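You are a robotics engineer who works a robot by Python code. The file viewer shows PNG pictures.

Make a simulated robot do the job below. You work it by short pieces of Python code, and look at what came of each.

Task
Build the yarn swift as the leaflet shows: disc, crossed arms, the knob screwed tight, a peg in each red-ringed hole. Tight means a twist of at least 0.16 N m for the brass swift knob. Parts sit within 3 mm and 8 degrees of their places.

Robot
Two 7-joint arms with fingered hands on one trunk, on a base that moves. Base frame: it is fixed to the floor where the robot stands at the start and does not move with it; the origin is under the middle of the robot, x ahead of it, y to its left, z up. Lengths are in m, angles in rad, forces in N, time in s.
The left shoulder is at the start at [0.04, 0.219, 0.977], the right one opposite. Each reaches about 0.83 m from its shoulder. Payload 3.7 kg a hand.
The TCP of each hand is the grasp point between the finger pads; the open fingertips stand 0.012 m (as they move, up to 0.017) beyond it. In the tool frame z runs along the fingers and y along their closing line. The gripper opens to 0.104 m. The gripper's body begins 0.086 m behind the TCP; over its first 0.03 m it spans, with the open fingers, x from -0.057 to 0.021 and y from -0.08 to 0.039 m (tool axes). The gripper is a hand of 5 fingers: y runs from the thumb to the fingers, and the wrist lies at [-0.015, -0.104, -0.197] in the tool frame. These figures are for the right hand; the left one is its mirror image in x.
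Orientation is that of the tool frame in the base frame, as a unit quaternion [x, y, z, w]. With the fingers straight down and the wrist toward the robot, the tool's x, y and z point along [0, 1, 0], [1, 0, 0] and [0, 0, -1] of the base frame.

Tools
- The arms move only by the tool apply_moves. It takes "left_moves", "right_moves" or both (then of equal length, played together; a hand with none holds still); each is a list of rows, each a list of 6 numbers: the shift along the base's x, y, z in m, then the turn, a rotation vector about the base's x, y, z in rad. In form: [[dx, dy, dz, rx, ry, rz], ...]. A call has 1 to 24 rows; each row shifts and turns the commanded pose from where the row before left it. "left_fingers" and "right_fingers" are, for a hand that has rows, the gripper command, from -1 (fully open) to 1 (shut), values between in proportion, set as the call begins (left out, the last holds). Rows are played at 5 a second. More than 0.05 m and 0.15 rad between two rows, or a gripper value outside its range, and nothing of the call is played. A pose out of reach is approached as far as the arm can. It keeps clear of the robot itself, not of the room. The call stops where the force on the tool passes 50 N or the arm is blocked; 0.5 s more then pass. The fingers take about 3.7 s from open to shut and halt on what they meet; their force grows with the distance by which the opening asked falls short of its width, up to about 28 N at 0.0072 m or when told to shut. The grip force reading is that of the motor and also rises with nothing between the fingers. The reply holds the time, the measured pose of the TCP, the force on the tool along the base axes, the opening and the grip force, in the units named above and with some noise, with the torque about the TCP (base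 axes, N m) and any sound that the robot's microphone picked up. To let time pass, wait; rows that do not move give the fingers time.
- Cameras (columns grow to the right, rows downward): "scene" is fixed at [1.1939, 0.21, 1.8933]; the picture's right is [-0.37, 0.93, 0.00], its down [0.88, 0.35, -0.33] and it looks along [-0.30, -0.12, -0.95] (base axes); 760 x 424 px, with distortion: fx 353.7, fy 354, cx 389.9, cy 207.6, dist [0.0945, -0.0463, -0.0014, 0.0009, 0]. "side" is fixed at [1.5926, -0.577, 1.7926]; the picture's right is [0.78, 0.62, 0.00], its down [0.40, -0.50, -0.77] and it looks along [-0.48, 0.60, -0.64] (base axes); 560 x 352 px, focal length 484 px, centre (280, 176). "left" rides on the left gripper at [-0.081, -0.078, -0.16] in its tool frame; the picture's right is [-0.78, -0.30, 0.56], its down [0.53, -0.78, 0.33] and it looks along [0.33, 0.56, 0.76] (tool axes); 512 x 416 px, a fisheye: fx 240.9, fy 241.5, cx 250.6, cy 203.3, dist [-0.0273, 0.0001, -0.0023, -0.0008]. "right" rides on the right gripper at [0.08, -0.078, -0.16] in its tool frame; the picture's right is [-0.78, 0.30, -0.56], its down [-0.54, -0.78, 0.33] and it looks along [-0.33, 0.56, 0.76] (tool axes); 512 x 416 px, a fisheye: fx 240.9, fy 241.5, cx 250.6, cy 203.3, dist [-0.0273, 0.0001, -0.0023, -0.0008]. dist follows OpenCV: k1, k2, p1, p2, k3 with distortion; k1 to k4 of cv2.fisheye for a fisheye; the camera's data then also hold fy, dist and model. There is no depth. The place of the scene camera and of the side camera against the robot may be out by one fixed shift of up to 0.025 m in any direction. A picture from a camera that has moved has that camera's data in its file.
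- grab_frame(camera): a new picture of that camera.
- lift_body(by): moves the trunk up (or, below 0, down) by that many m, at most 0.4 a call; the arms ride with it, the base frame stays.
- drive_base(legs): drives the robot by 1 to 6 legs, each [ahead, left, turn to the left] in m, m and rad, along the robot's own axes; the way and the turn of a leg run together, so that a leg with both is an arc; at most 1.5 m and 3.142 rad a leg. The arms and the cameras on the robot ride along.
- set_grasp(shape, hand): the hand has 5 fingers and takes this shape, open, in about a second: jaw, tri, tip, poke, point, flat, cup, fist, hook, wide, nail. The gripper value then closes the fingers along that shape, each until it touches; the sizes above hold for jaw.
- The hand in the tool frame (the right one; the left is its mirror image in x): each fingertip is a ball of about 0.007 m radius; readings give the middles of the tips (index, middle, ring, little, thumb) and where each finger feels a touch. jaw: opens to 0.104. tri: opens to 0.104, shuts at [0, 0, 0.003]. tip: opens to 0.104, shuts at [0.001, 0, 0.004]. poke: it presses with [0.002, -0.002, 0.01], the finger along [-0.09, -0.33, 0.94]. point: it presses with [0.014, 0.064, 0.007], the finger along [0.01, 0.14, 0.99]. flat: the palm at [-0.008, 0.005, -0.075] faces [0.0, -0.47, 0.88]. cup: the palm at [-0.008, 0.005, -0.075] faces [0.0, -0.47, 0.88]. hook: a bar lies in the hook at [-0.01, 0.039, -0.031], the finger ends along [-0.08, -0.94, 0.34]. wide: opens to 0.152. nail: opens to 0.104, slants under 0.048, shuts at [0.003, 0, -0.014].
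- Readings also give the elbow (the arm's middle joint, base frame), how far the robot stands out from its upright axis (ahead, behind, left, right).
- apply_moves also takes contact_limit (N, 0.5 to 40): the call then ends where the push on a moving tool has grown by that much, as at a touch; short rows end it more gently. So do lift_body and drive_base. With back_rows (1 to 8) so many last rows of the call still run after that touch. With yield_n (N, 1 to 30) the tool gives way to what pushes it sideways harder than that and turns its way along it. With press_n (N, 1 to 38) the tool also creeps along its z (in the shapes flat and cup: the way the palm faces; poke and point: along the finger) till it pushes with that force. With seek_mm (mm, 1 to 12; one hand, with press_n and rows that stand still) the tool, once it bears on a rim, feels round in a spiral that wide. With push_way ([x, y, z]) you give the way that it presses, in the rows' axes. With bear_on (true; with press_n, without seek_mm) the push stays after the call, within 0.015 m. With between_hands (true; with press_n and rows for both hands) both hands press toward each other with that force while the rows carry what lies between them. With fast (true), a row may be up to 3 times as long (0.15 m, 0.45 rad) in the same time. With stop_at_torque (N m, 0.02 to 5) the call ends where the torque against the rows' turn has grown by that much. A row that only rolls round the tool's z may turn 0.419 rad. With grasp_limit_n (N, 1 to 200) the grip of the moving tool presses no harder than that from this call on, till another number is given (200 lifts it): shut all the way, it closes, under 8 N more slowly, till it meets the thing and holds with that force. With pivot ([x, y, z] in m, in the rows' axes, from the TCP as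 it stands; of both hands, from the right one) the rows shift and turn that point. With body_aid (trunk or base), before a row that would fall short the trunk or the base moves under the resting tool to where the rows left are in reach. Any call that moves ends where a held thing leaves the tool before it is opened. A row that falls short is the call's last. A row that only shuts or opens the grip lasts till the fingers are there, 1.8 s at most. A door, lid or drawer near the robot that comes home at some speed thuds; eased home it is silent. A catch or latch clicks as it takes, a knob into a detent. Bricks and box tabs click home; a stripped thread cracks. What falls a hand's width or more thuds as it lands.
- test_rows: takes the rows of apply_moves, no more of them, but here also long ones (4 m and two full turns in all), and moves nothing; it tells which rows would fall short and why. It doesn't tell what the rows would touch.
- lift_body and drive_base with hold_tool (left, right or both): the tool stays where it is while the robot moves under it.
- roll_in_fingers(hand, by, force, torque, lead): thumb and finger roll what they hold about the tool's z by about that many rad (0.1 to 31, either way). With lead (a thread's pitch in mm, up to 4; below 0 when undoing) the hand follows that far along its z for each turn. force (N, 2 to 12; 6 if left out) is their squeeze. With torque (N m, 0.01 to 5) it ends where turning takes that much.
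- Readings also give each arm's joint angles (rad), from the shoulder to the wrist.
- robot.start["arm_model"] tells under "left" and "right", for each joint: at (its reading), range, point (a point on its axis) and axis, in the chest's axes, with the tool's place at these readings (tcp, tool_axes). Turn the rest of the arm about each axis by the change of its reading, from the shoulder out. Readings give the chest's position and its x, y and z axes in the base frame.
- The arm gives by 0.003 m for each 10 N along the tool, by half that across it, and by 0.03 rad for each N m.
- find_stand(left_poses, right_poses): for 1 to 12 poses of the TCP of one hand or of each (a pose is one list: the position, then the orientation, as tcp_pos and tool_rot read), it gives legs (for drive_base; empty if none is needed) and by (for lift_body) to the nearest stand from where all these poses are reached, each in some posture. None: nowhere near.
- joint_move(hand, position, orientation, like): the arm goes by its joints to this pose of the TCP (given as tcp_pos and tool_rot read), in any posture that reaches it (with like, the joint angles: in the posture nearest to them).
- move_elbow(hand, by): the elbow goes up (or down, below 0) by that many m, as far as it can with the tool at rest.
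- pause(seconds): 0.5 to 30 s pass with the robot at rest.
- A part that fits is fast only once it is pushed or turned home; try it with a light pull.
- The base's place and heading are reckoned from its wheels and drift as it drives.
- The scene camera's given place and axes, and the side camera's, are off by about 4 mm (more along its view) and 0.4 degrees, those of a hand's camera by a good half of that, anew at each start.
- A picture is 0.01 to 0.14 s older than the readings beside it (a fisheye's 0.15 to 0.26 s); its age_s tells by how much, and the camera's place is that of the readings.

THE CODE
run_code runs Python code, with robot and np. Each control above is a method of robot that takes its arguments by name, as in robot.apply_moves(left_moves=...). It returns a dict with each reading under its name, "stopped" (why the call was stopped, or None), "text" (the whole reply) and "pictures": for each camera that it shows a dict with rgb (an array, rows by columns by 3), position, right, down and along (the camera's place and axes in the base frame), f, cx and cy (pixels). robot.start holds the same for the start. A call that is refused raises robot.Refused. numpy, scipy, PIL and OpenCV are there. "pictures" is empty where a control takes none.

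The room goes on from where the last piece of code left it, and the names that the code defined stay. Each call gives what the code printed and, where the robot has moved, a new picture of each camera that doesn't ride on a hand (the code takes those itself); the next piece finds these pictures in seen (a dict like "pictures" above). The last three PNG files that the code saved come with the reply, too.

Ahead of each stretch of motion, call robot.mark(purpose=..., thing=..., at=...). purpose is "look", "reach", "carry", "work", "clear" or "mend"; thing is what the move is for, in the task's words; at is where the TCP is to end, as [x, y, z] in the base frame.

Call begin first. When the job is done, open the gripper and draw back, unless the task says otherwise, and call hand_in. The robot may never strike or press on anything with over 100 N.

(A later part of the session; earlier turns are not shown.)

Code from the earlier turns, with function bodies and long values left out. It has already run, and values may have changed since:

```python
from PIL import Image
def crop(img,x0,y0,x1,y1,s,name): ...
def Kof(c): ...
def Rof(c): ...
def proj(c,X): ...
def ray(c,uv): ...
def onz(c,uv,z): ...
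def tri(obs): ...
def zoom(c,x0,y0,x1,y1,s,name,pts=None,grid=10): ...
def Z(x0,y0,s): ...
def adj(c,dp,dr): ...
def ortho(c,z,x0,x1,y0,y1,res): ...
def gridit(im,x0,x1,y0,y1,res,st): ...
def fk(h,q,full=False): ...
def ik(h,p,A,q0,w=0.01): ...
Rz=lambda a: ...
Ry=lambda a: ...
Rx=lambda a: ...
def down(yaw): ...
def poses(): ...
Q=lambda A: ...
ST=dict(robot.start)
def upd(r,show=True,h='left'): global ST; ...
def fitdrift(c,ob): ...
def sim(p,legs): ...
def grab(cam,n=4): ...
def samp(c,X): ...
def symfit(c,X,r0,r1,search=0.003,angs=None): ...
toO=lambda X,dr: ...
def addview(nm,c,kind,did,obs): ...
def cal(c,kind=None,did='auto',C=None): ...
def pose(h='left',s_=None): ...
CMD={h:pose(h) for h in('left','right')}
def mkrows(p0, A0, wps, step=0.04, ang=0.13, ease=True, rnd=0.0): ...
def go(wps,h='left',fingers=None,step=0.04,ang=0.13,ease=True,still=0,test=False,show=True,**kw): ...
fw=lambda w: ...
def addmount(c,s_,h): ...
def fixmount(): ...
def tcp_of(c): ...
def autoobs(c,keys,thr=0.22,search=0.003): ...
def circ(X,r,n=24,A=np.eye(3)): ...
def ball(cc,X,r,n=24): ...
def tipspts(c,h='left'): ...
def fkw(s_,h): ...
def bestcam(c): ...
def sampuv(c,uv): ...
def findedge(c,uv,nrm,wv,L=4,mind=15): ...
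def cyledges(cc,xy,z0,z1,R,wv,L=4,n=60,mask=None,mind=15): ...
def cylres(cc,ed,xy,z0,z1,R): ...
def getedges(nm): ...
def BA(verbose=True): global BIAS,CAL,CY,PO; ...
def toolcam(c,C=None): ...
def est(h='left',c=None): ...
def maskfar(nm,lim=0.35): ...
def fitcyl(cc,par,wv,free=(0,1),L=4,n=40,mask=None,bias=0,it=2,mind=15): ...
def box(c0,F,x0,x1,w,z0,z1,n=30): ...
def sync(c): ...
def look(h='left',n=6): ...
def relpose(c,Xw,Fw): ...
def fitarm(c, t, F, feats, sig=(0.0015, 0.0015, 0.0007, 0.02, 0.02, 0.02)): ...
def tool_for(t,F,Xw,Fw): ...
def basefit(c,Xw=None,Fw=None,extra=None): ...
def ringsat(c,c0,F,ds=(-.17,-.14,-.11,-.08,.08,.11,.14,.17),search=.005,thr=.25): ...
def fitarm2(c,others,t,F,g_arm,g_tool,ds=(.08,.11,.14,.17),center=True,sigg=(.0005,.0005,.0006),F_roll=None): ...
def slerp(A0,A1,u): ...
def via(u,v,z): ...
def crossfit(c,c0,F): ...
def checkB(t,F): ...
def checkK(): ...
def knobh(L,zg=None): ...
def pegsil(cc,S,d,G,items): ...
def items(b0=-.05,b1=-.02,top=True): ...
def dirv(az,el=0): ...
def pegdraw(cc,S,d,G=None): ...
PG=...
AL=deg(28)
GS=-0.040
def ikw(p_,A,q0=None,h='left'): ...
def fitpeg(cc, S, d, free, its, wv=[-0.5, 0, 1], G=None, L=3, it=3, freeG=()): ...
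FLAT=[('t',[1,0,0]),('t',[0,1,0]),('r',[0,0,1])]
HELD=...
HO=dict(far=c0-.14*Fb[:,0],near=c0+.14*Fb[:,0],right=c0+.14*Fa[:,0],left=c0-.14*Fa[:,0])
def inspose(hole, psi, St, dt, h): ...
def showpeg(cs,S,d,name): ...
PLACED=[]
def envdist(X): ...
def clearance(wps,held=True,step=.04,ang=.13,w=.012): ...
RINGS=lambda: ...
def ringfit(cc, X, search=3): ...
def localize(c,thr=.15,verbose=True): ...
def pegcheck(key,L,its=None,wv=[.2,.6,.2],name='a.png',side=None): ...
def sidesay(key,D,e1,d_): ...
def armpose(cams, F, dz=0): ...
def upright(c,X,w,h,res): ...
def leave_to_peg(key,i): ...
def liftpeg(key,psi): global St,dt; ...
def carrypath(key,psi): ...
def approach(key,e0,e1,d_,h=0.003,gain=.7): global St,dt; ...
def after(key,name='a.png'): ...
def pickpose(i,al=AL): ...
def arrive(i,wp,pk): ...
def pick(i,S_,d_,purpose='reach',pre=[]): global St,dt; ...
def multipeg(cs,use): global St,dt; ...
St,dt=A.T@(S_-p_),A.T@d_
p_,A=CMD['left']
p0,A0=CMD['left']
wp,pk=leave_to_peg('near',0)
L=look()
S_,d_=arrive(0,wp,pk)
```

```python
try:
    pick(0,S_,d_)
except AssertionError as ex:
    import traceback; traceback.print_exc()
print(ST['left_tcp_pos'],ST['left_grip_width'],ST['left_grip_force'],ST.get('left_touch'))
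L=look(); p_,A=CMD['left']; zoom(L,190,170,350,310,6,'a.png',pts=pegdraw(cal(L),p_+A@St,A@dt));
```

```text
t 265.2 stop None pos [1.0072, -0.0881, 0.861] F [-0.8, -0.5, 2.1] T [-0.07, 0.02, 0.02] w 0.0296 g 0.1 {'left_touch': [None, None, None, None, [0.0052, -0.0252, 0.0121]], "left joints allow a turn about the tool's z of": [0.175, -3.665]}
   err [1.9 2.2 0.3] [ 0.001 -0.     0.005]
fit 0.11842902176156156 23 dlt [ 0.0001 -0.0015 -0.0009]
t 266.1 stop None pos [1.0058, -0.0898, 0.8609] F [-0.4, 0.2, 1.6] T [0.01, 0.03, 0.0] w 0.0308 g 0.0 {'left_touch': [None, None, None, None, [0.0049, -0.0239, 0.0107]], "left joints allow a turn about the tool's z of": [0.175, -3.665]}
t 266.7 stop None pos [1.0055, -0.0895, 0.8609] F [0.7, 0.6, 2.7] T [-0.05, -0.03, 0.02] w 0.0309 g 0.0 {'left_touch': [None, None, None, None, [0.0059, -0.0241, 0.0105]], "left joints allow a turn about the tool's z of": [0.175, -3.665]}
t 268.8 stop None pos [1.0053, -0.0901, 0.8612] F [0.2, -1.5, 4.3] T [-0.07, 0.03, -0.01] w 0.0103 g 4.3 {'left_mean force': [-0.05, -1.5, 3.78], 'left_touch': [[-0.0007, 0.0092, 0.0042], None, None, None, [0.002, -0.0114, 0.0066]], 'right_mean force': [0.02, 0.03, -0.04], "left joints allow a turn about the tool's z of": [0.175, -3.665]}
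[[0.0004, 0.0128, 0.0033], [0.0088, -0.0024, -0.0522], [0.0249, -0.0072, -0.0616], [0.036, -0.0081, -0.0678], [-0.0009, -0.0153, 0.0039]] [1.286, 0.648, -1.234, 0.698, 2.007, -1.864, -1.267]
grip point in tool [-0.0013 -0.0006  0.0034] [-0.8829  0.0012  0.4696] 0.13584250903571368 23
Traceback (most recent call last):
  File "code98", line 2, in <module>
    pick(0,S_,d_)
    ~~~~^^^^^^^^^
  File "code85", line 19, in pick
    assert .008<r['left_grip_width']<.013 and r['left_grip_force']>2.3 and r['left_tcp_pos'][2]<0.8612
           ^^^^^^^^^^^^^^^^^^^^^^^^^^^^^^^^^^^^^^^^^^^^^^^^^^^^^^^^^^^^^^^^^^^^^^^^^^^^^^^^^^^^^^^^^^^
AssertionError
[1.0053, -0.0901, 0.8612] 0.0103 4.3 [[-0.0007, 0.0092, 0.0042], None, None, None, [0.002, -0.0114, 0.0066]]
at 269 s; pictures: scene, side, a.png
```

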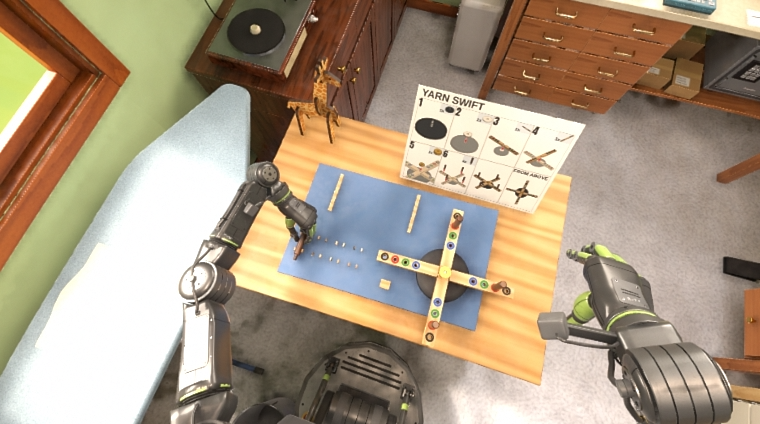

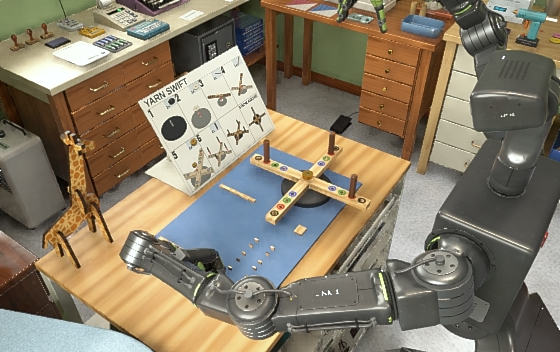

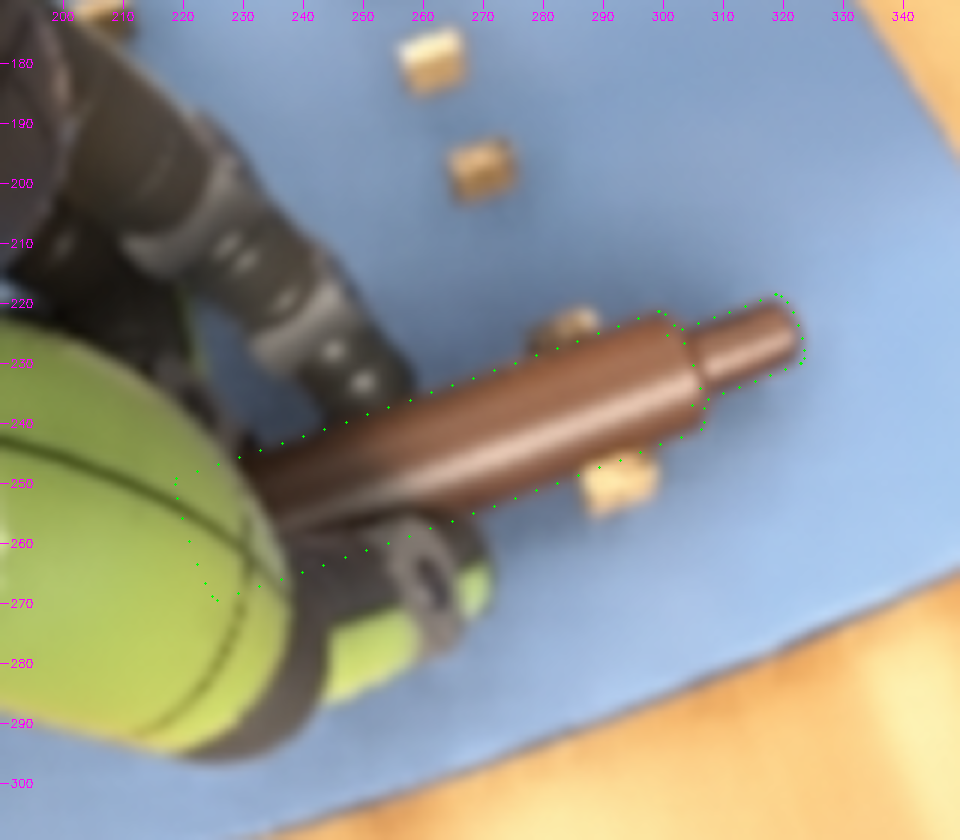

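```python
psi=3.0
robot.mark(purpose='carry',thing='peg',at=list(map(float,inspose(HO['left'],psi,St,dt,-.016)[0])))
p0,A0=CMD['left']
r=go([(p0+[0,0,0.002],None,0.001),(p0+[0,0,0.007],None,0.0025),(p0+[0,0,0.035],None,0.008)],ease=False,still=1); assert not r['stopped']
L=look(); cs=[L,bestcam(grab('right',4)),grab('scene',4),grab('side',4)]; p_,A=CMD['left']
S_,d_,G_,e,n=fitpeg(cal(L),p_+A@St,A@dt,FLAT,HELD); St,dt=A.T@(S_-p_),A.T@d_; print('now',St+dt*GS,dt,e,n)
showpeg(cs,S_,d_,'a.png')
for ps in (2.8,2.9,3.0,3.1,3.19):
    print(ps); carrypath('left',ps)
```

```text
t 271.0 stop None pos [1.0045, -0.0907, 0.8944] F [-0.7, -0.5, -0.3] T [0.01, -0.01, 0.02] w 0.0095 g 3.0 {'left_touch': [[-0.0009, 0.0096, 0.004], None, None, None, [-0.0011, -0.0083, 0.0043]], "left joints allow a turn about the tool's z of": [0.175, -3.491]}
   err [ 0.1 -0.3 -1.2] [ 0.003 -0.     0.   ]
now [-0.0014  0.0001  0.0034] [-0.8827 -0.0203  0.4695] 0.14328845354814443 23
2.8
15 margin 0.21 {'cam': (0.099, 'mat', 14), 'index': (0.04, 'mat', 0), 'knuckle': (0.078, 'mat', 0), 'thumb': (0.04, 'mat', 0), 'thumb2': (0.081, 'mat', 0), 'palm': (0.083, 'mat', 0), 'wrist': (0.139, 'mat', 0), 'j6': (0.171, 'mat', 14), 'fore': (0.133, 'mat', 14), 'elbow': (0.074, 'mat', 14), 'tip': (0.02, 'A', 14), 'top': (0.041, 'mat', 0)}
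15 every row is in reach
left fingertips at the last pose, as now bent (base frame): [[0.981, 0.203, 0.971], [1.02, 0.168, 1.006], [1.017, 0.167, 1.025], [1.016, 0.166, 1.038], [0.972, 0.175, 0.971]]
2.9
15 margin 0.21 {'cam': (0.099, 'mat', 14), 'index': (0.04, 'mat', 0), 'knuckle': (0.078, 'mat', 0), 'thumb': (0.04, 'mat', 0), 'thumb2': (0.081, 'mat', 0), 'palm': (0.083, 'mat', 0), 'wrist': (0.14, 'mat', 0), 'j6': (0.171, 'mat', 14), 'fore': (0.131, 'mat', 14), 'elbow': (0.071, 'mat', 14), 'tip': (0.02, 'A', 14), 'top': (0.041, 'mat', 0)}
15 every row is in reach
left fingertips at the last pose, as now bent (base frame): [[0.98, 0.203, 0.971], [1.021, 0.173, 1.006], [1.019, 0.171, 1.025], [1.019, 0.17, 1.038], [0.973, 0.175, 0.971]]
3.0
15 margin 0.21 {'cam': (0.099, 'mat', 14), 'index': (0.04, 'mat', 0), 'knuckle': (0.077, 'mat', 0), 'thumb': (0.04, 'mat', 0), 'thumb2': (0.081, 'mat', 0), 'palm': (0.083, 'mat', 0), 'wrist': (0.14, 'mat', 0), 'j6': (0.171, 'mat', 14), 'fore': (0.13, 'mat', 14), 'elbow': (0.069, 'mat', 14), 'tip': (0.02, 'A', 14), 'top': (0.041, 'mat', 0)}
15 every row is in reach
left fingertips at the last pose, as now bent (base frame): [[0.978, 0.203, 0.971], [1.023, 0.177, 1.006], [1.021, 0.175, 1.025], [1.02, 0.174, 1.038], [0.975, 0.174, 0.971]]
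3.1
15 margin 0.21 {'cam': (0.099, 'mat', 14), 'index': (0.04, 'mat', 0), 'knuckle': (0.077, 'mat', 0), 'thumb': (0.04, 'mat', 0), 'thumb2': (0.081, 'mat', 0), 'palm': (0.083, 'mat', 0), 'wrist': (0.14, 'mat', 0), 'j6': (0.171, 'mat', 14), 'fore': (0.131, 'mat', 14), 'elbow': (0.07, 'mat', 14), 'tip': (0.02, 'A', 14), 'top': (0.041, 'mat', 0)}
15 every row is in reach
left fingertips at the last pose, as now bent (base frame): [[0.976, 0.203, 0.971], [1.023, 0.181, 1.006], [1.022, 0.179, 1.025], [1.021, 0.178, 1.038], [0.976, 0.174, 0.971]]
3.19
15 margin 0.22 {'cam': (0.099, 'mat', 14), 'index': (0.04, 'mat', 0), 'knuckle': (0.077, 'mat', 0), 'thumb': (0.04, 'mat', 0), 'thumb2': (0.081, 'mat', 0), 'palm': (0.083, 'mat', 0), 'wrist': (0.14, 'mat', 0), 'j6': (0.171, 'mat', 14), 'fore': (0.133, 'mat', 14), 'elbow': (0.074, 'mat', 14), 'tip': (0.02, 'A', 14), 'top': (0.041, 'mat', 0)}
15 every row is in reach
left fingertips at the last pose, as now bent (base frame): [[0.975, 0.203, 0.971], [1.024, 0.186, 1.006], [1.022, 0.183, 1.025], [1.022, 0.182, 1.038], [0.977, 0.174, 0.971]]
at 271 s; pictures: scene, side, a.png
```

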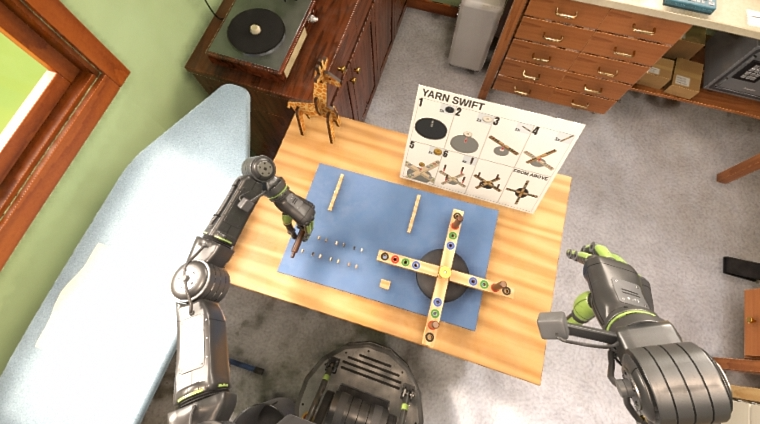

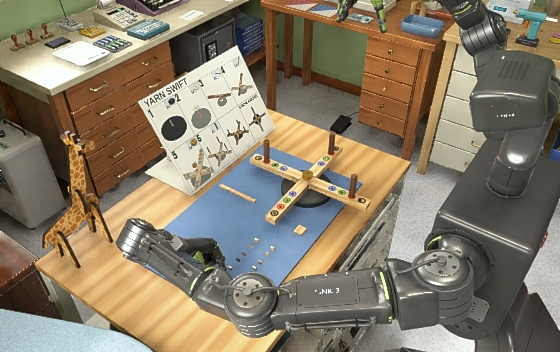

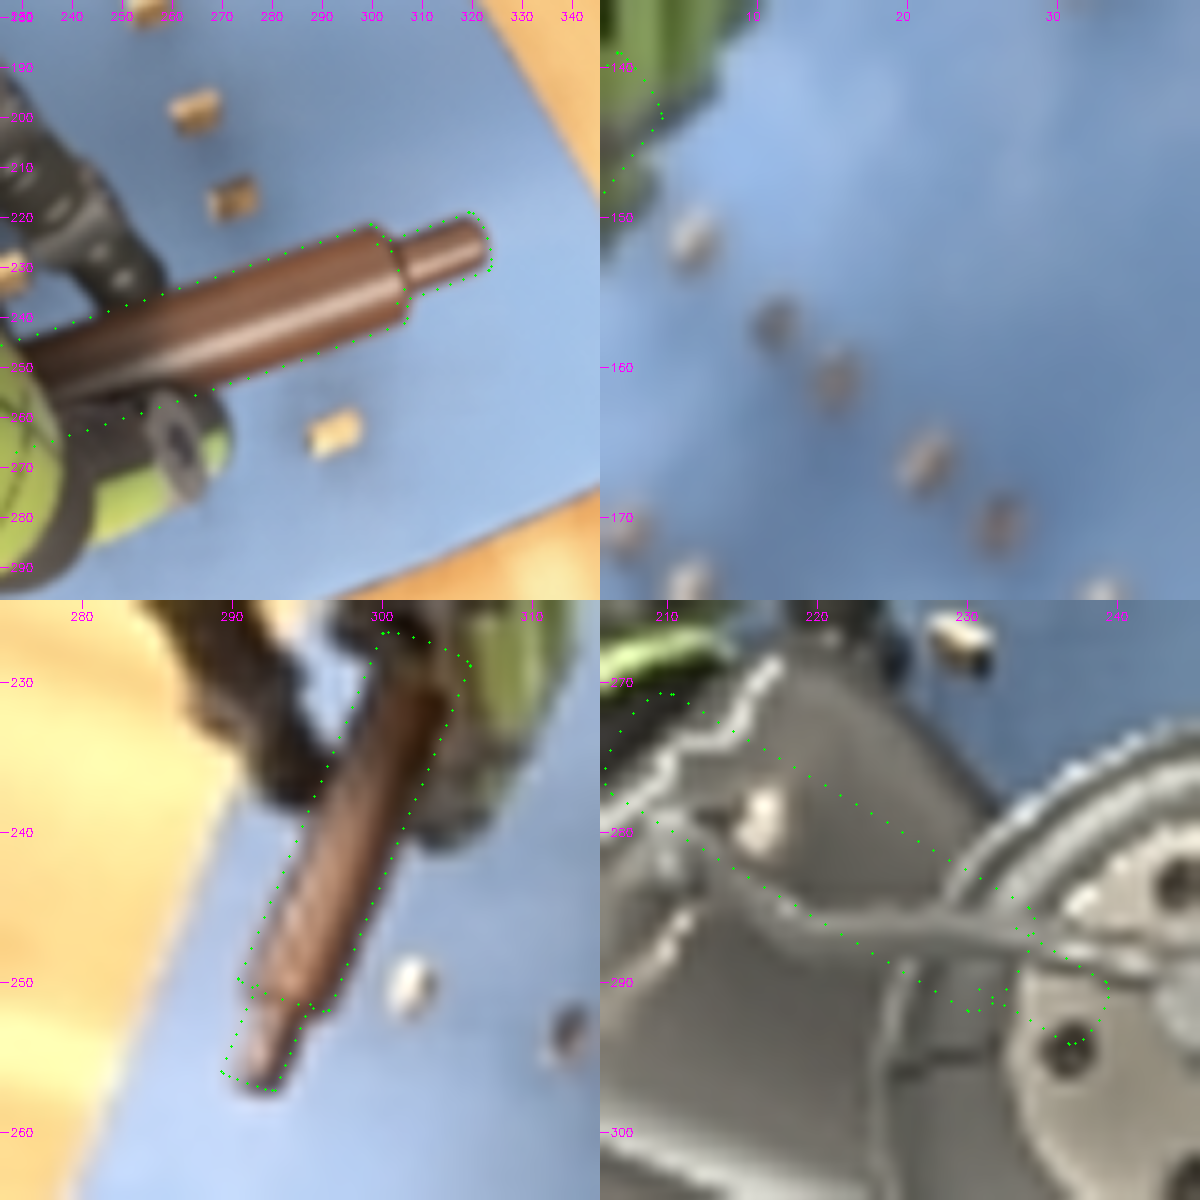

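```python
psi=3.19
wp=carrypath('left',psi)
robot.mark(purpose='carry',thing='peg',at=list(map(float,inspose(HO['left'],psi,St,dt,-.016)[0])))
r=go(wp,still=2)
L=look(); e0,e1,d_=pegcheck('left',L,side=grab('side',6))
p_,A=CMD['left']; print('kin',np.round((p_+A@(St+dt*PG['Lt'])-HO['left'])*1e3,2),A@dt)
showpeg([L,bestcam(grab('right',6)),grab('scene',6),grab('side',6)],p_+A@St,A@dt,'b.png')
```

```text
15 margin 0.22 {'cam': (0.099, 'mat', 14), 'index': (0.04, 'mat', 0), 'knuckle': (0.077, 'mat', 0), 'thumb': (0.04, 'mat', 0), 'thumb2': (0.081, 'mat', 0), 'palm': (0.083, 'mat', 0), 'wrist': (0.14, 'mat', 0), 'j6': (0.171, 'mat', 14), 'fore': (0.133, 'mat', 14), 'elbow': (0.074, 'mat', 14), 'tip': (0.02, 'A', 14), 'top': (0.041, 'mat', 0)}
15 every row is in reach
left fingertips at the last pose, as now bent (base frame): [[0.975, 0.203, 0.971], [1.024, 0.186, 1.006], [1.022, 0.183, 1.025], [1.022, 0.182, 1.038], [0.977, 0.174, 0.971]]
t 275.1 stop None pos [0.9786, 0.1871, 0.974] F [0.0, 0.1, -0.2] T [0.02, -0.02, 0.0] w 0.0103 g 3.2 {'left_mean force': [0.11, 0.14, -0.28], 'left_touch': [[0.0003, 0.0086, 0.0045], None, None, None, [-0.0012, -0.0077, 0.0038]], 'right_mean force': [0.03, 0.21, 0.03], "left joints allow a turn about the tool's z of": [3.84, -1.92]}
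   err [-0.7 -0.9 -0.6] [-0.006  0.002  0.003]
left rings 6 rms 0.10 [ 0.6  2.  -0.3 -0.1 -0.7 -0.5 -6.5 -0.4]
tip-hole by grip pose [ 1.2   0.99 19.37] refit [ 1.22  0.58 19.37] axis [-0.002  -0.0071 -1.    ] e 0.07 n 20 R 8.5 4.6
side rings 5 rms 0.09 [ 0.3 -0.1 -0.1 -0.  -0.  -0.  -0.2  0.6]
kin [-0.37 -1.2  19.78] [-0.0026 -0.0071 -1.    ]
at 275 s; pictures: scene, side, a.png, b.png
```

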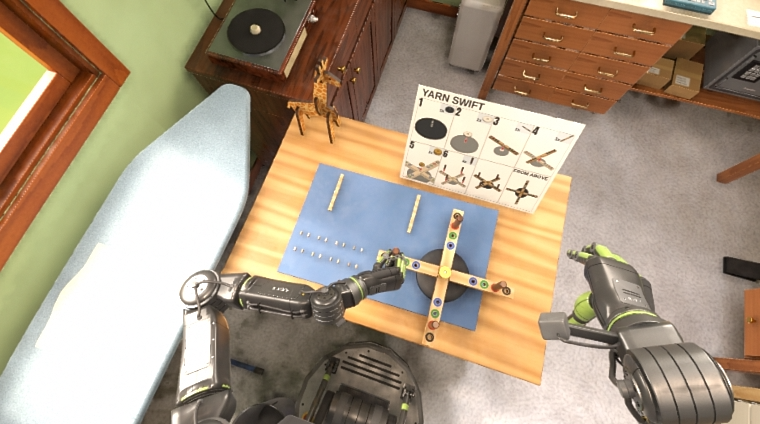

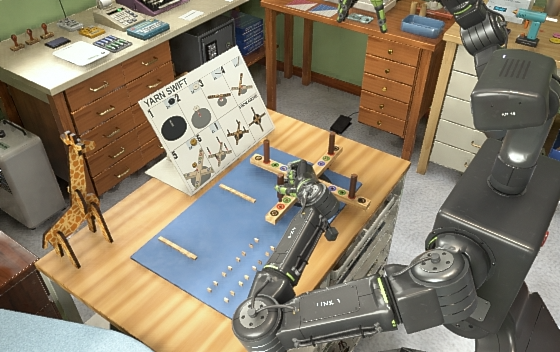

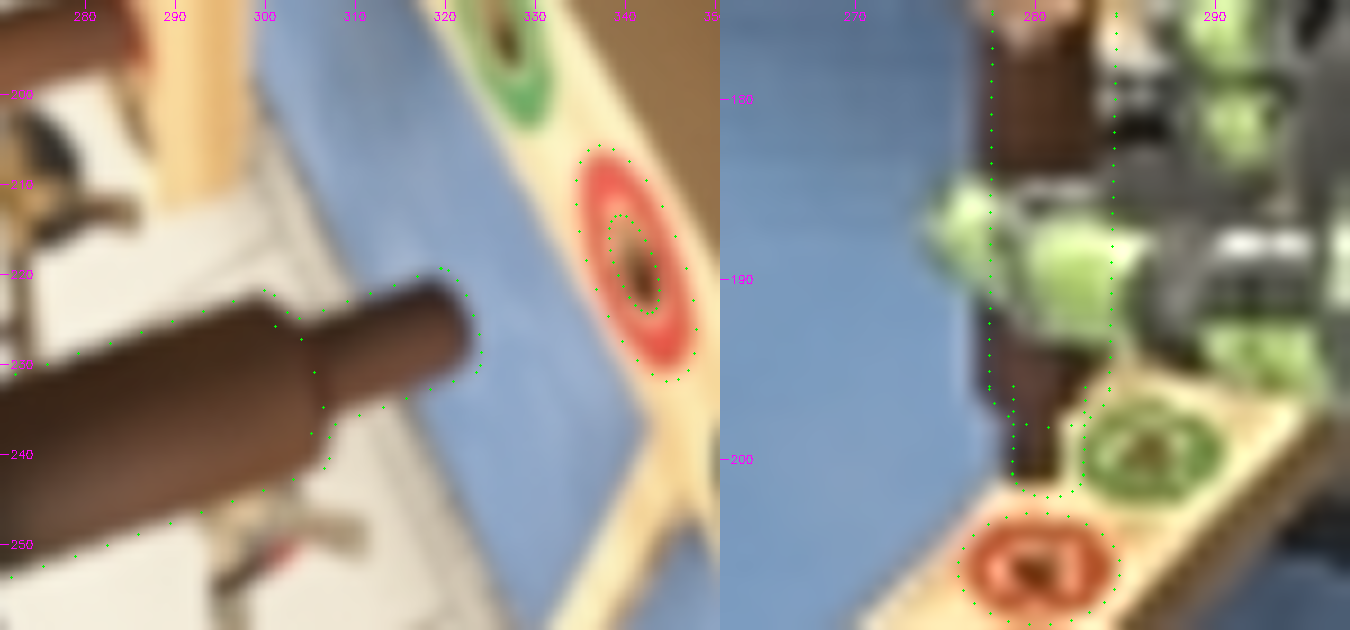

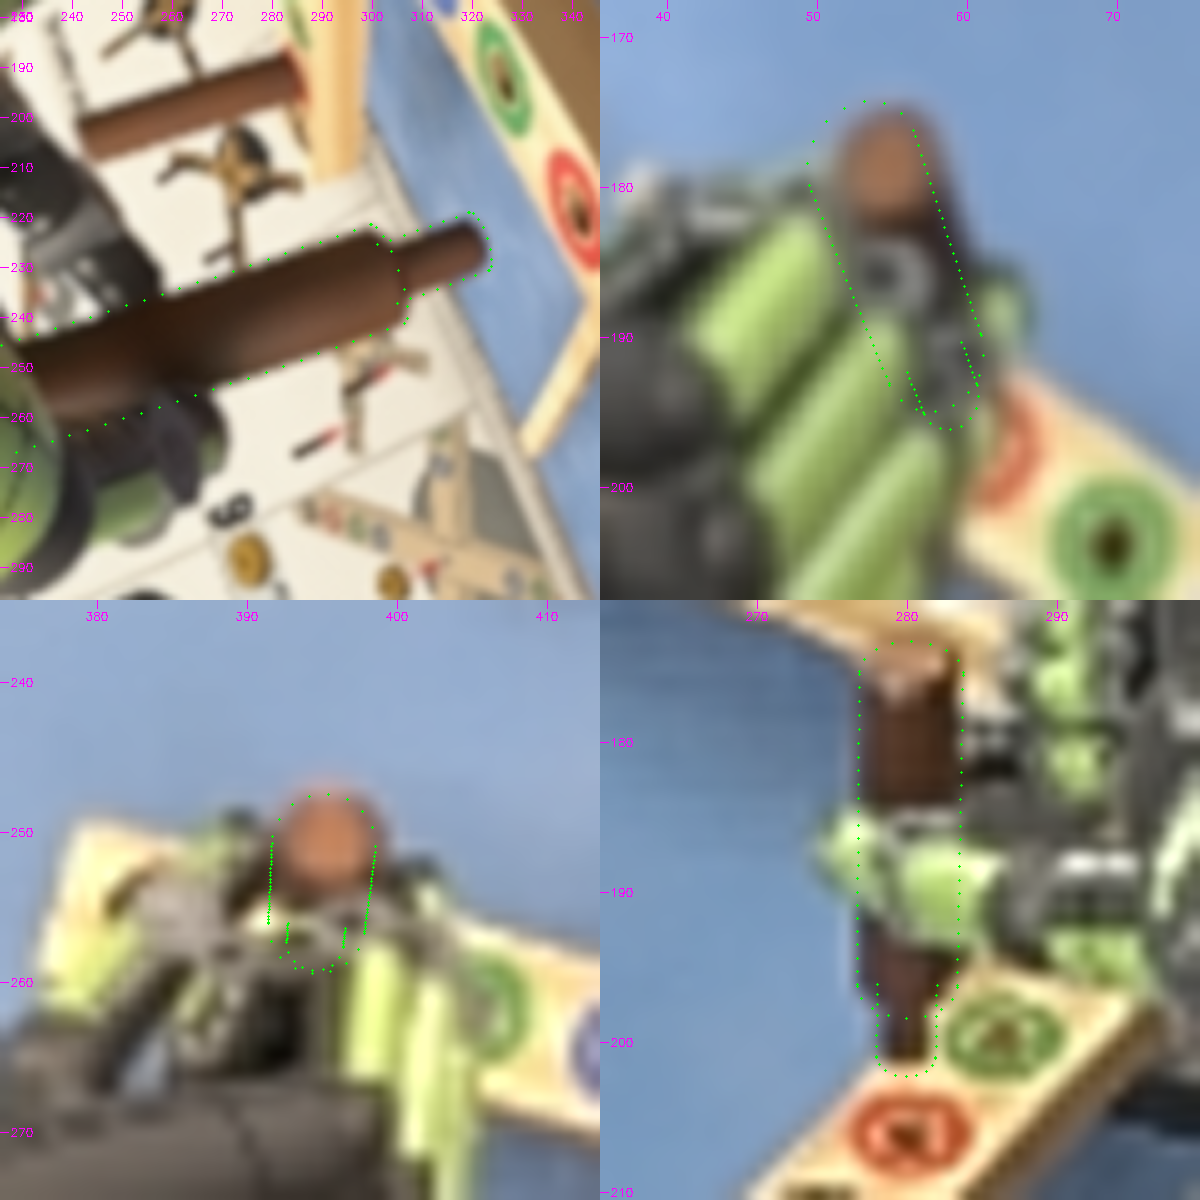

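```python
bias=np.array([-.0012,.0003,0])
e0,e1,d_=approach('left',e0+bias,e1+bias,d_,gain=0.5)
p_,A=CMD['left']; print('kin',np.round((p_+A@(St+dt*PG['Lt'])-HO['left'])*1e3,2),A@dt)
L=look(); D=grab('side',8)
Image.fromarray(np.hstack([upright(L,HO['left']+[0,0,.012],.035,.035,.0001),upright(D,HO['left']+[0,0,.012],.035,.035,.0001)])).save('b.png')
showpeg([L,bestcam(grab('right',6)),grab('scene',6),D],p_+A@St,A@dt,'c.png')
```

```text
t 276.4 stop None pos [0.98, 0.1854, 0.9571] F [0.7, 0.2, -0.2] T [-0.03, -0.04, 0.02] w 0.0103 g 2.9 {'left_mean force': [0.18, 0.05, -0.16], 'left_touch': [[0.0002, 0.0082, 0.0036], None, None, None, [-0.0016, -0.0071, 0.004]], 'right_mean force': [0.44, 0.12, 0.15], "left joints allow a turn about the tool's z of": [3.84, -1.92]}
   err [ 1.1 -0.5 -0.9] [ 0.002  0.004 -0.003]
left rings 5 rms 0.10 [ 0.2  0.1  0.3  0.5 -0.6 -0.1 -3.9 -0.6]
tip-hole by grip pose [ 0.88 -3.03  2.65] refit [ 0.88 -2.99  2.65] axis [-0.0027  0.0027 -1.    ] e 0.03 n 20 R 8.5 4.6
side rings 5 rms 0.09 [ 0.2 -0.1 -0.1  0.  -0.  -0.   0.2  0.5]
kin [ 0.05 -3.16  2.43] [-0.0033  0.0018 -1.    ]
at 276 s; pictures: scene, side, a.png, b.png, c.png
```

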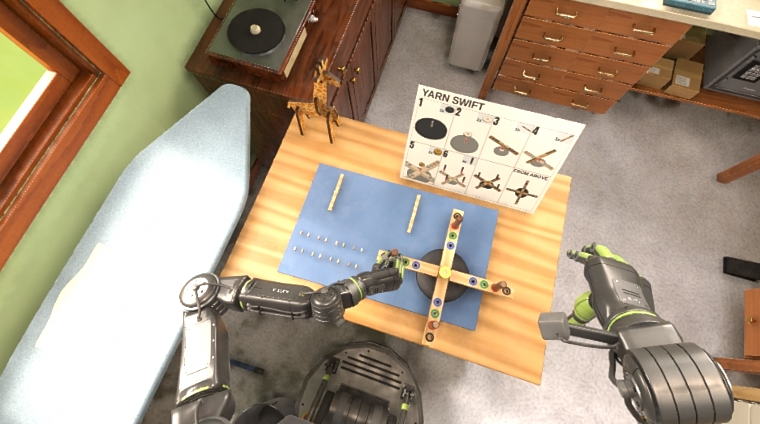

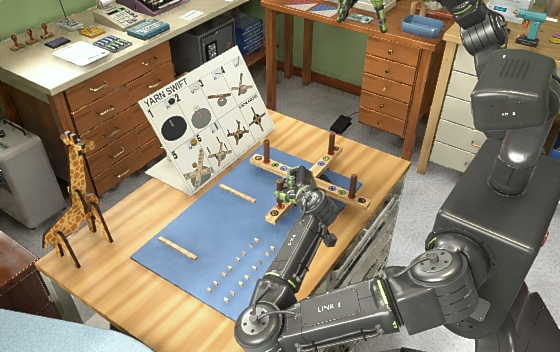

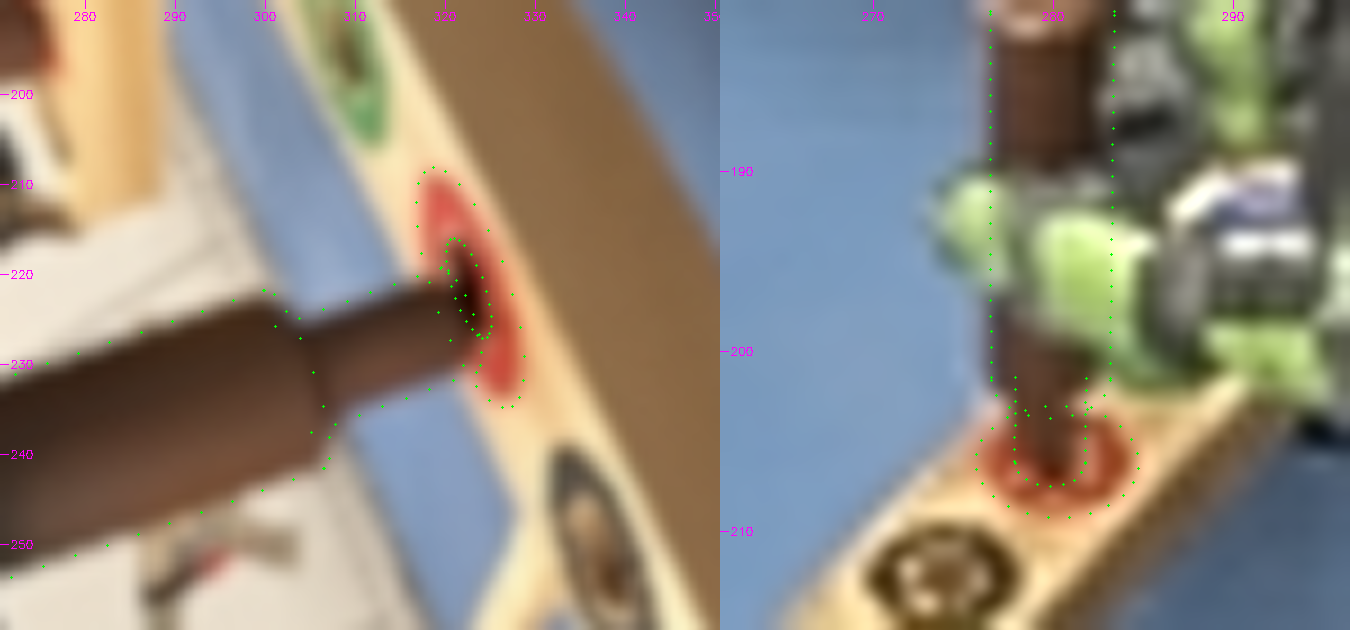

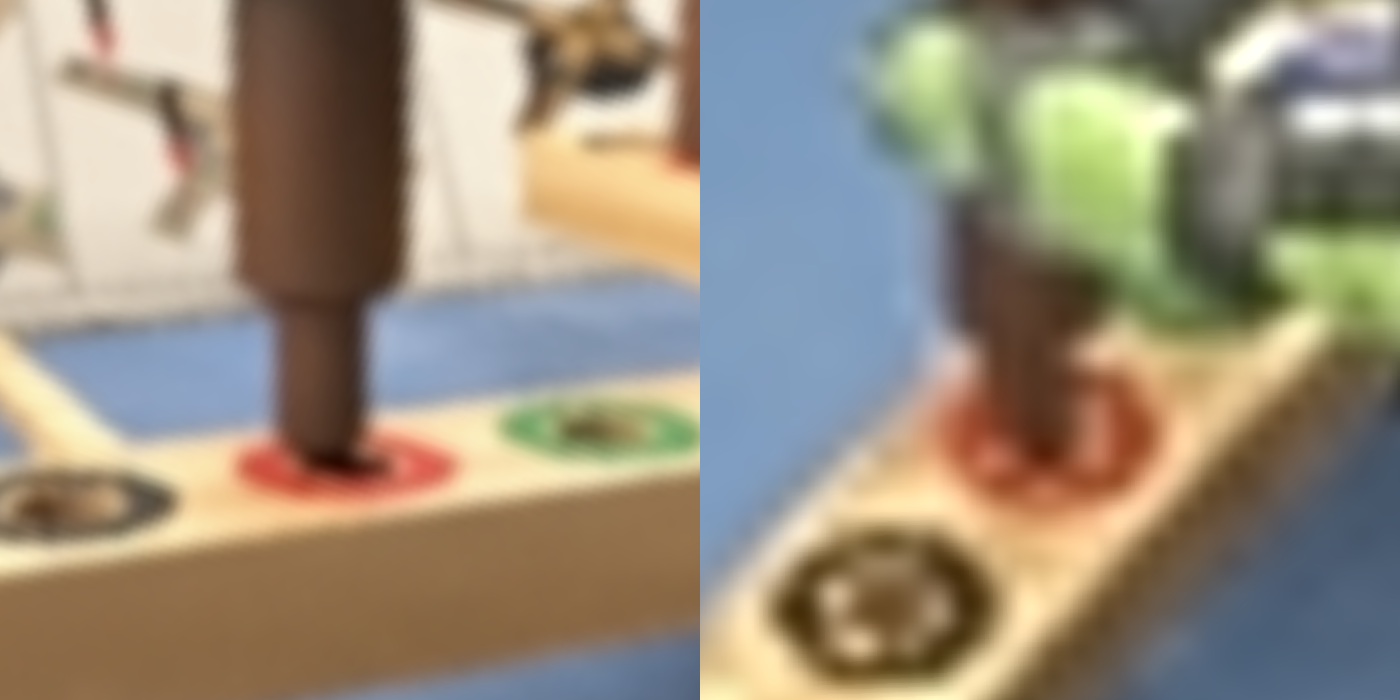

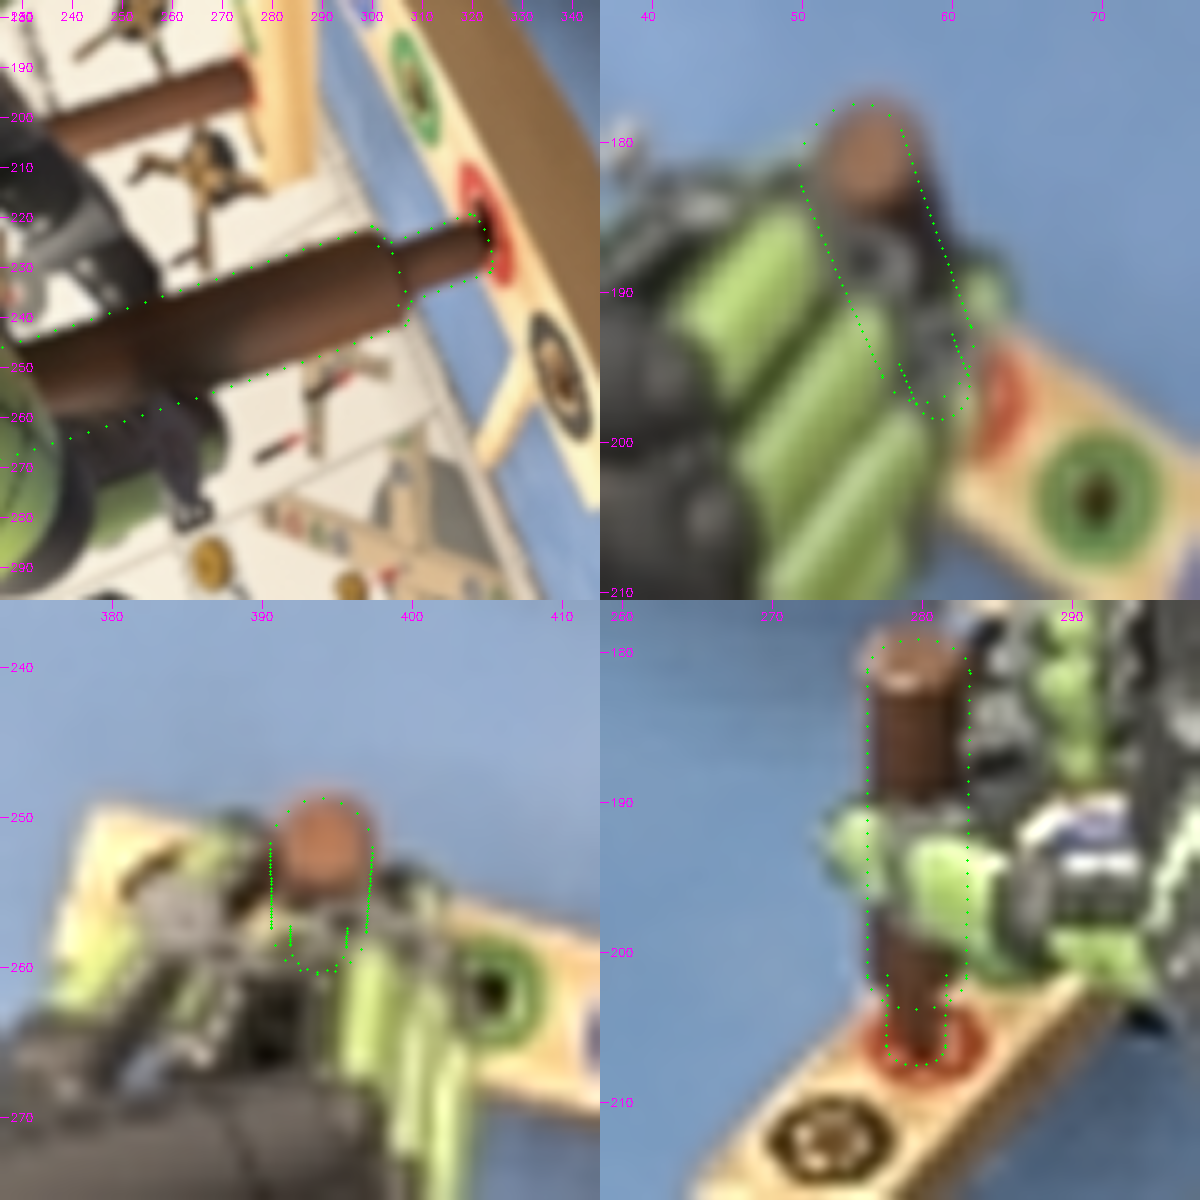

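```python
p0,A0=CMD['left']; p0=p0+[.0001,.0025,0]
robot.mark(purpose='work',thing='peg',at=list(map(float,p0+[0,0,-.018])))
r=go([(p0+[0,0,-.0003],None,.003),(p0+[0,0,-.008],None,.002)],ease=False,still=1,contact_limit=2.5)
dep=after('left')
```

```text
t 277.8 stop None pos [0.9799, 0.1891, 0.9491] F [-0.5, 0.7, -0.8] T [0.02, 0.0, -0.01] w 0.0103 g 3.0 {'left_touch': [[0.0004, 0.0091, 0.0042], None, None, None, [-0.0002, -0.0081, 0.0043]], "left joints allow a turn about the tool's z of": [3.84, -1.92]}
   err [0.2 1.5 0.1] [ 0.     0.001 -0.001]
tip-hole [-0.2  0.4 -5.3] arm [  0.3  -0.1   0.6 -10.1  -0.5]
at 278 s; pictures: scene, side, a.png
```

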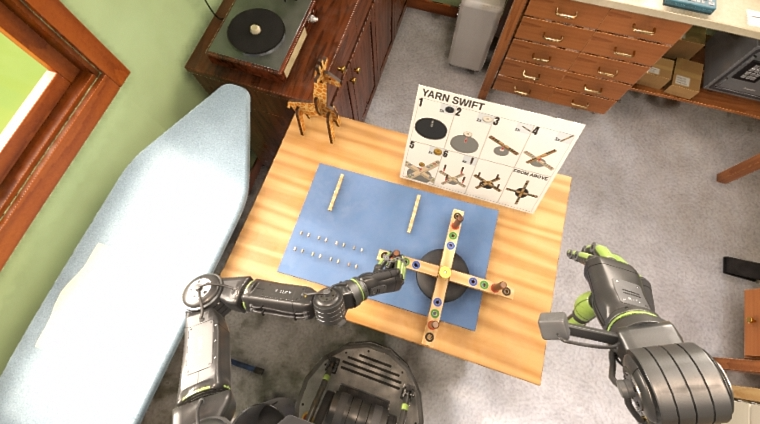

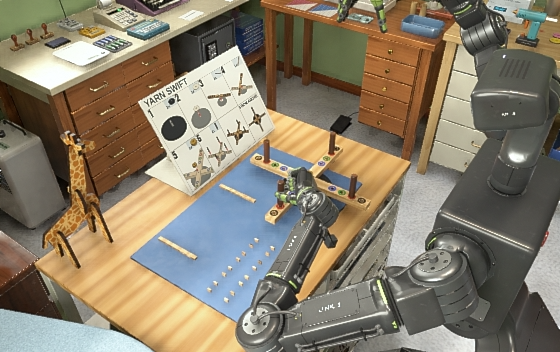

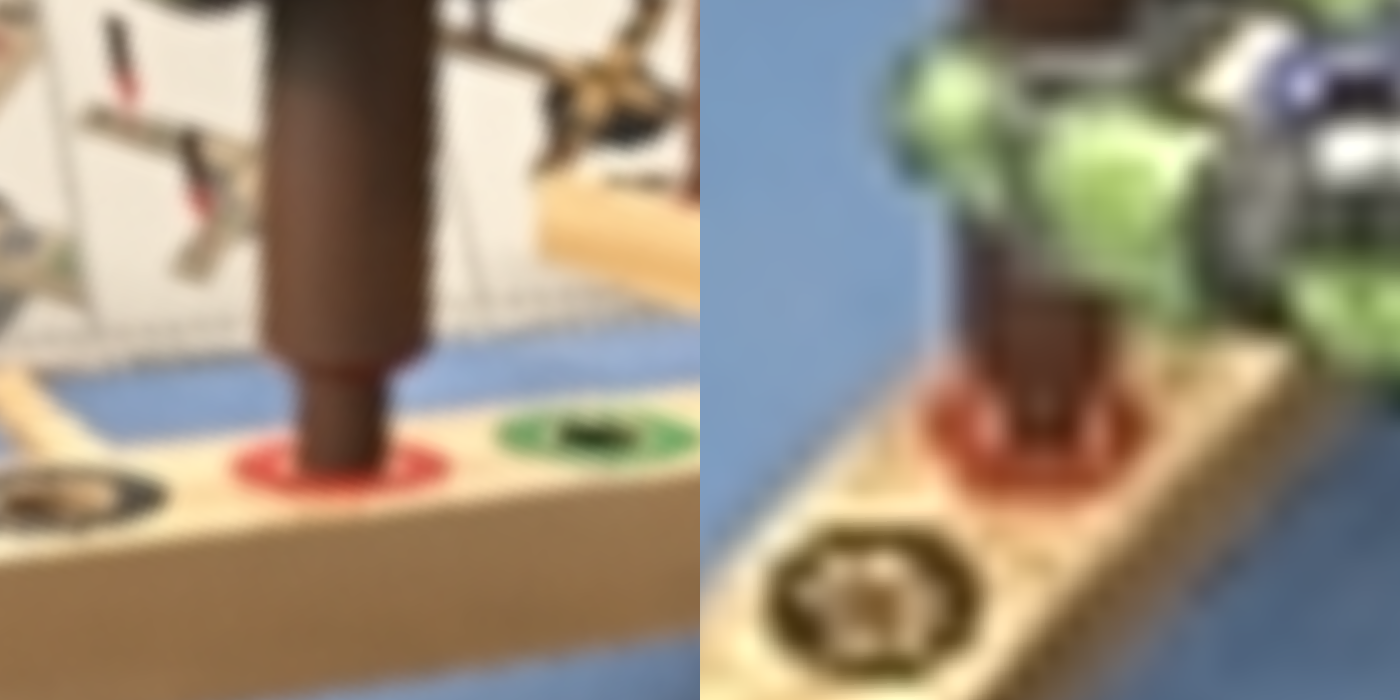

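```python
p0,A0=CMD['left']
r=go([(p0+[0.0002,0,-.0098],None,.0025)],ease=False,still=1,contact_limit=3)
dep=after('left')
```

```text
t 279.5 stop None pos [0.9798, 0.1898, 0.9412] F [-0.1, 0.7, -0.2] T [0.02, -0.01, 0.0] w 0.0103 g 3.2 {'left_touch': [[0.0002, 0.0086, 0.0038], None, None, None, [0.0002, -0.0083, 0.0034]], "left joints allow a turn about the tool's z of": [3.665, -1.92]}
   err [0.2 1.2 1.6] [-0.001  0.     0.   ]
tip-hole [  0.5   0.7 -14.1] arm [  0.3  -0.    0.6 -10.5  -0.8]
at 280 s; pictures: scene, side, a.png
```

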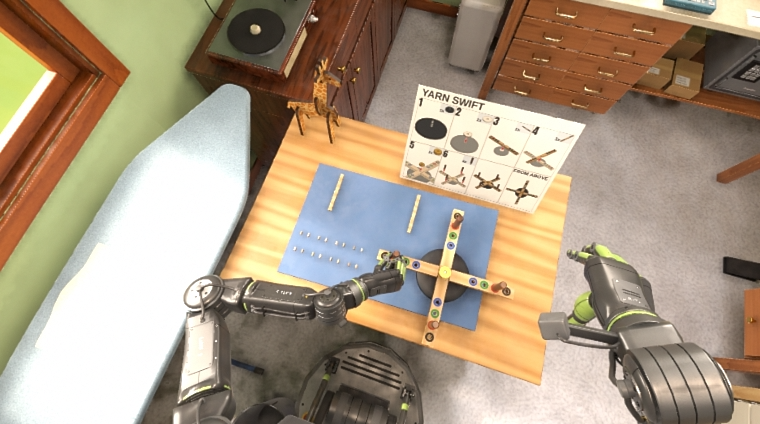

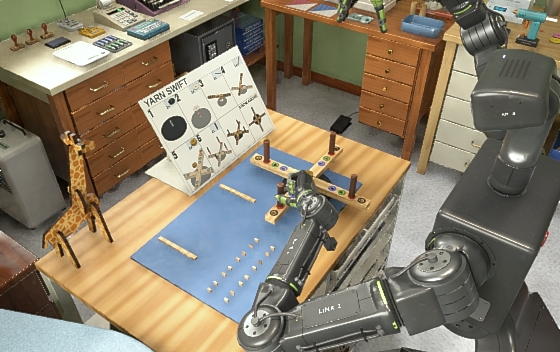

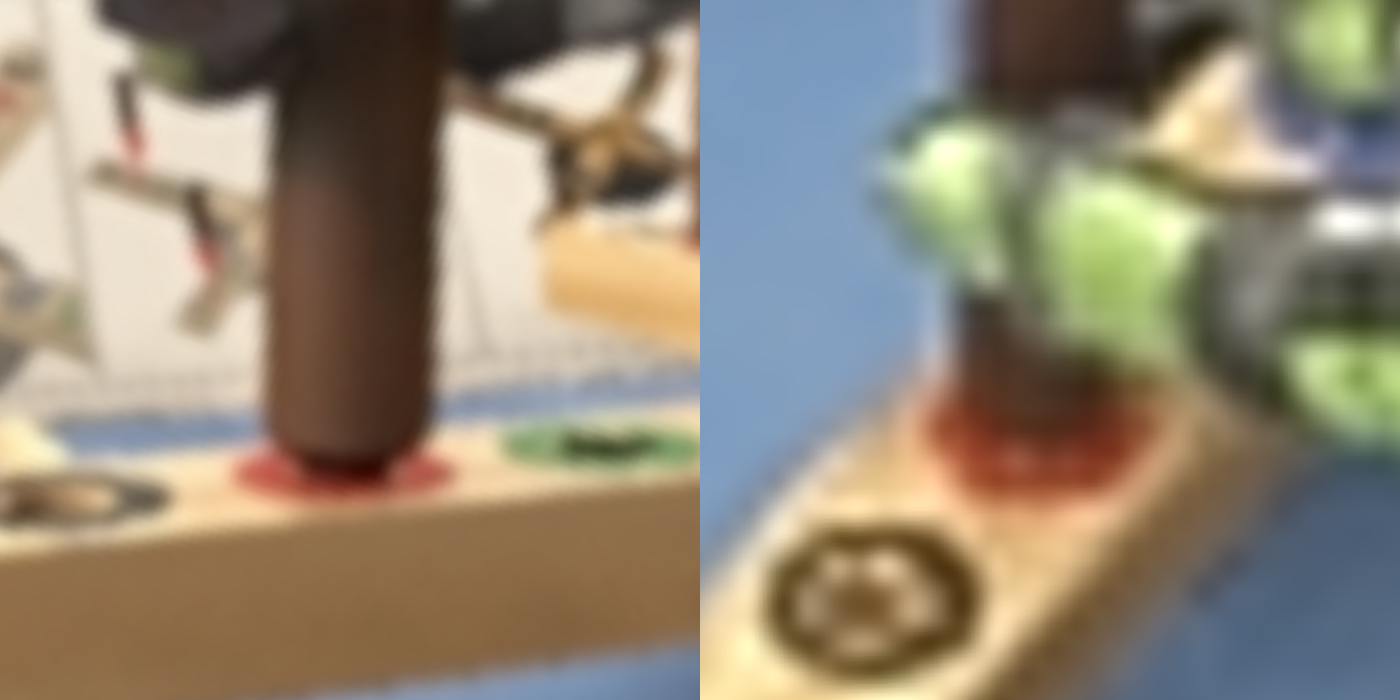

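```python
p0,A0=CMD['left']
r=go([(p0+[0,-.0003,-.0016],None,.002)],ease=False,still=0,contact_limit=3)
PLACED.append('left')
p0,A0=CMD['left']; f=A0@np.array([np.sin(AL),0,np.cos(AL)]); f[2]=0; f/=np.linalg.norm(f)
pend=p0-f*.05+[0,-.10,.13]
robot.mark(purpose='clear',thing='peg',at=list(map(float,pend)))
upd(robot.apply_moves(left_moves=[[0]*6]*2,left_fingers=fw(0.034)))
L=look(); Image.fromarray(upright(L,HO['left']+[0,0,.03],.06,.05,.00015)).save('a.png')
p0,A0=CMD['left']
wp=[(p0-f*.012+[0,0,.015],None,.015),(p0-f*.025+[0,0,.05],None),(pend,None)]
clearance(wp,held=False,w=.034); clearance(wp,held=False,w=.104); go(wp,test=True)
```

```text
t 280.2 stop None pos [0.9796, 0.1891, 0.9376] F [0.3, -0.5, 0.2] T [-0.05, 0.01, 0.01] w 0.0102 g 3.2 {'left_touch': [[0.0005, 0.0091, 0.0041], None, None, None, [-0.001, -0.0085, 0.0041]], "left joints allow a turn about the tool's z of": [3.665, -1.92]}
   err [-0.4  0.5 -1.3] [ 0.     0.001 -0.   ]
t 281.8 stop None pos [0.9796, 0.1893, 0.9375] F [-0.7, 0.3, 0.5] T [-0.05, -0.03, -0.02] w 0.0318 g 0.1 {'left_mean force': [-0.13, -0.03, 0.16], 'right_mean force': [-0.22, 0.15, -0.14], "left joints allow a turn about the tool's z of": [3.665, -1.92]}
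7 margin 0.09 {'cam': (0.066, 'mat', 0), 'index': (0.008, 'peg left', 0), 'knuckle': (0.036, 'peg left', 0), 'thumb': (0.006, 'peg left', 0), 'thumb2': (0.042, 'peg left', 0), 'palm': (0.032, 'peg left', 0), 'wrist': (0.112, 'peg left', 0), 'j6': (0.139, 'mat', 0), 'fore': (0.108, 'mat', 0), 'elbow': (0.055, 'mat', 1)}
7 margin 0.09 {'cam': (0.066, 'mat', 0), 'index': (0.04, 'A', 0), 'knuckle': (0.048, 'peg left', 0), 'thumb': (0.038, 'A', 0), 'thumb2': (0.054, 'peg left', 0), 'palm': (0.032, 'peg left', 0), 'wrist': (0.112, 'peg left', 0), 'j6': (0.139, 'mat', 0), 'fore': (0.108, 'mat', 0), 'elbow': (0.055, 'mat', 1)}
7 every row is in reach
left fingertips at the last pose, as now bent (base frame): [[1.026, 0.115, 1.068], [1.069, 0.089, 1.1], [1.068, 0.085, 1.118], [1.068, 0.084, 1.131], [1.029, 0.067, 1.067]]
at 282 s; pictures: scene, side, a.png
```

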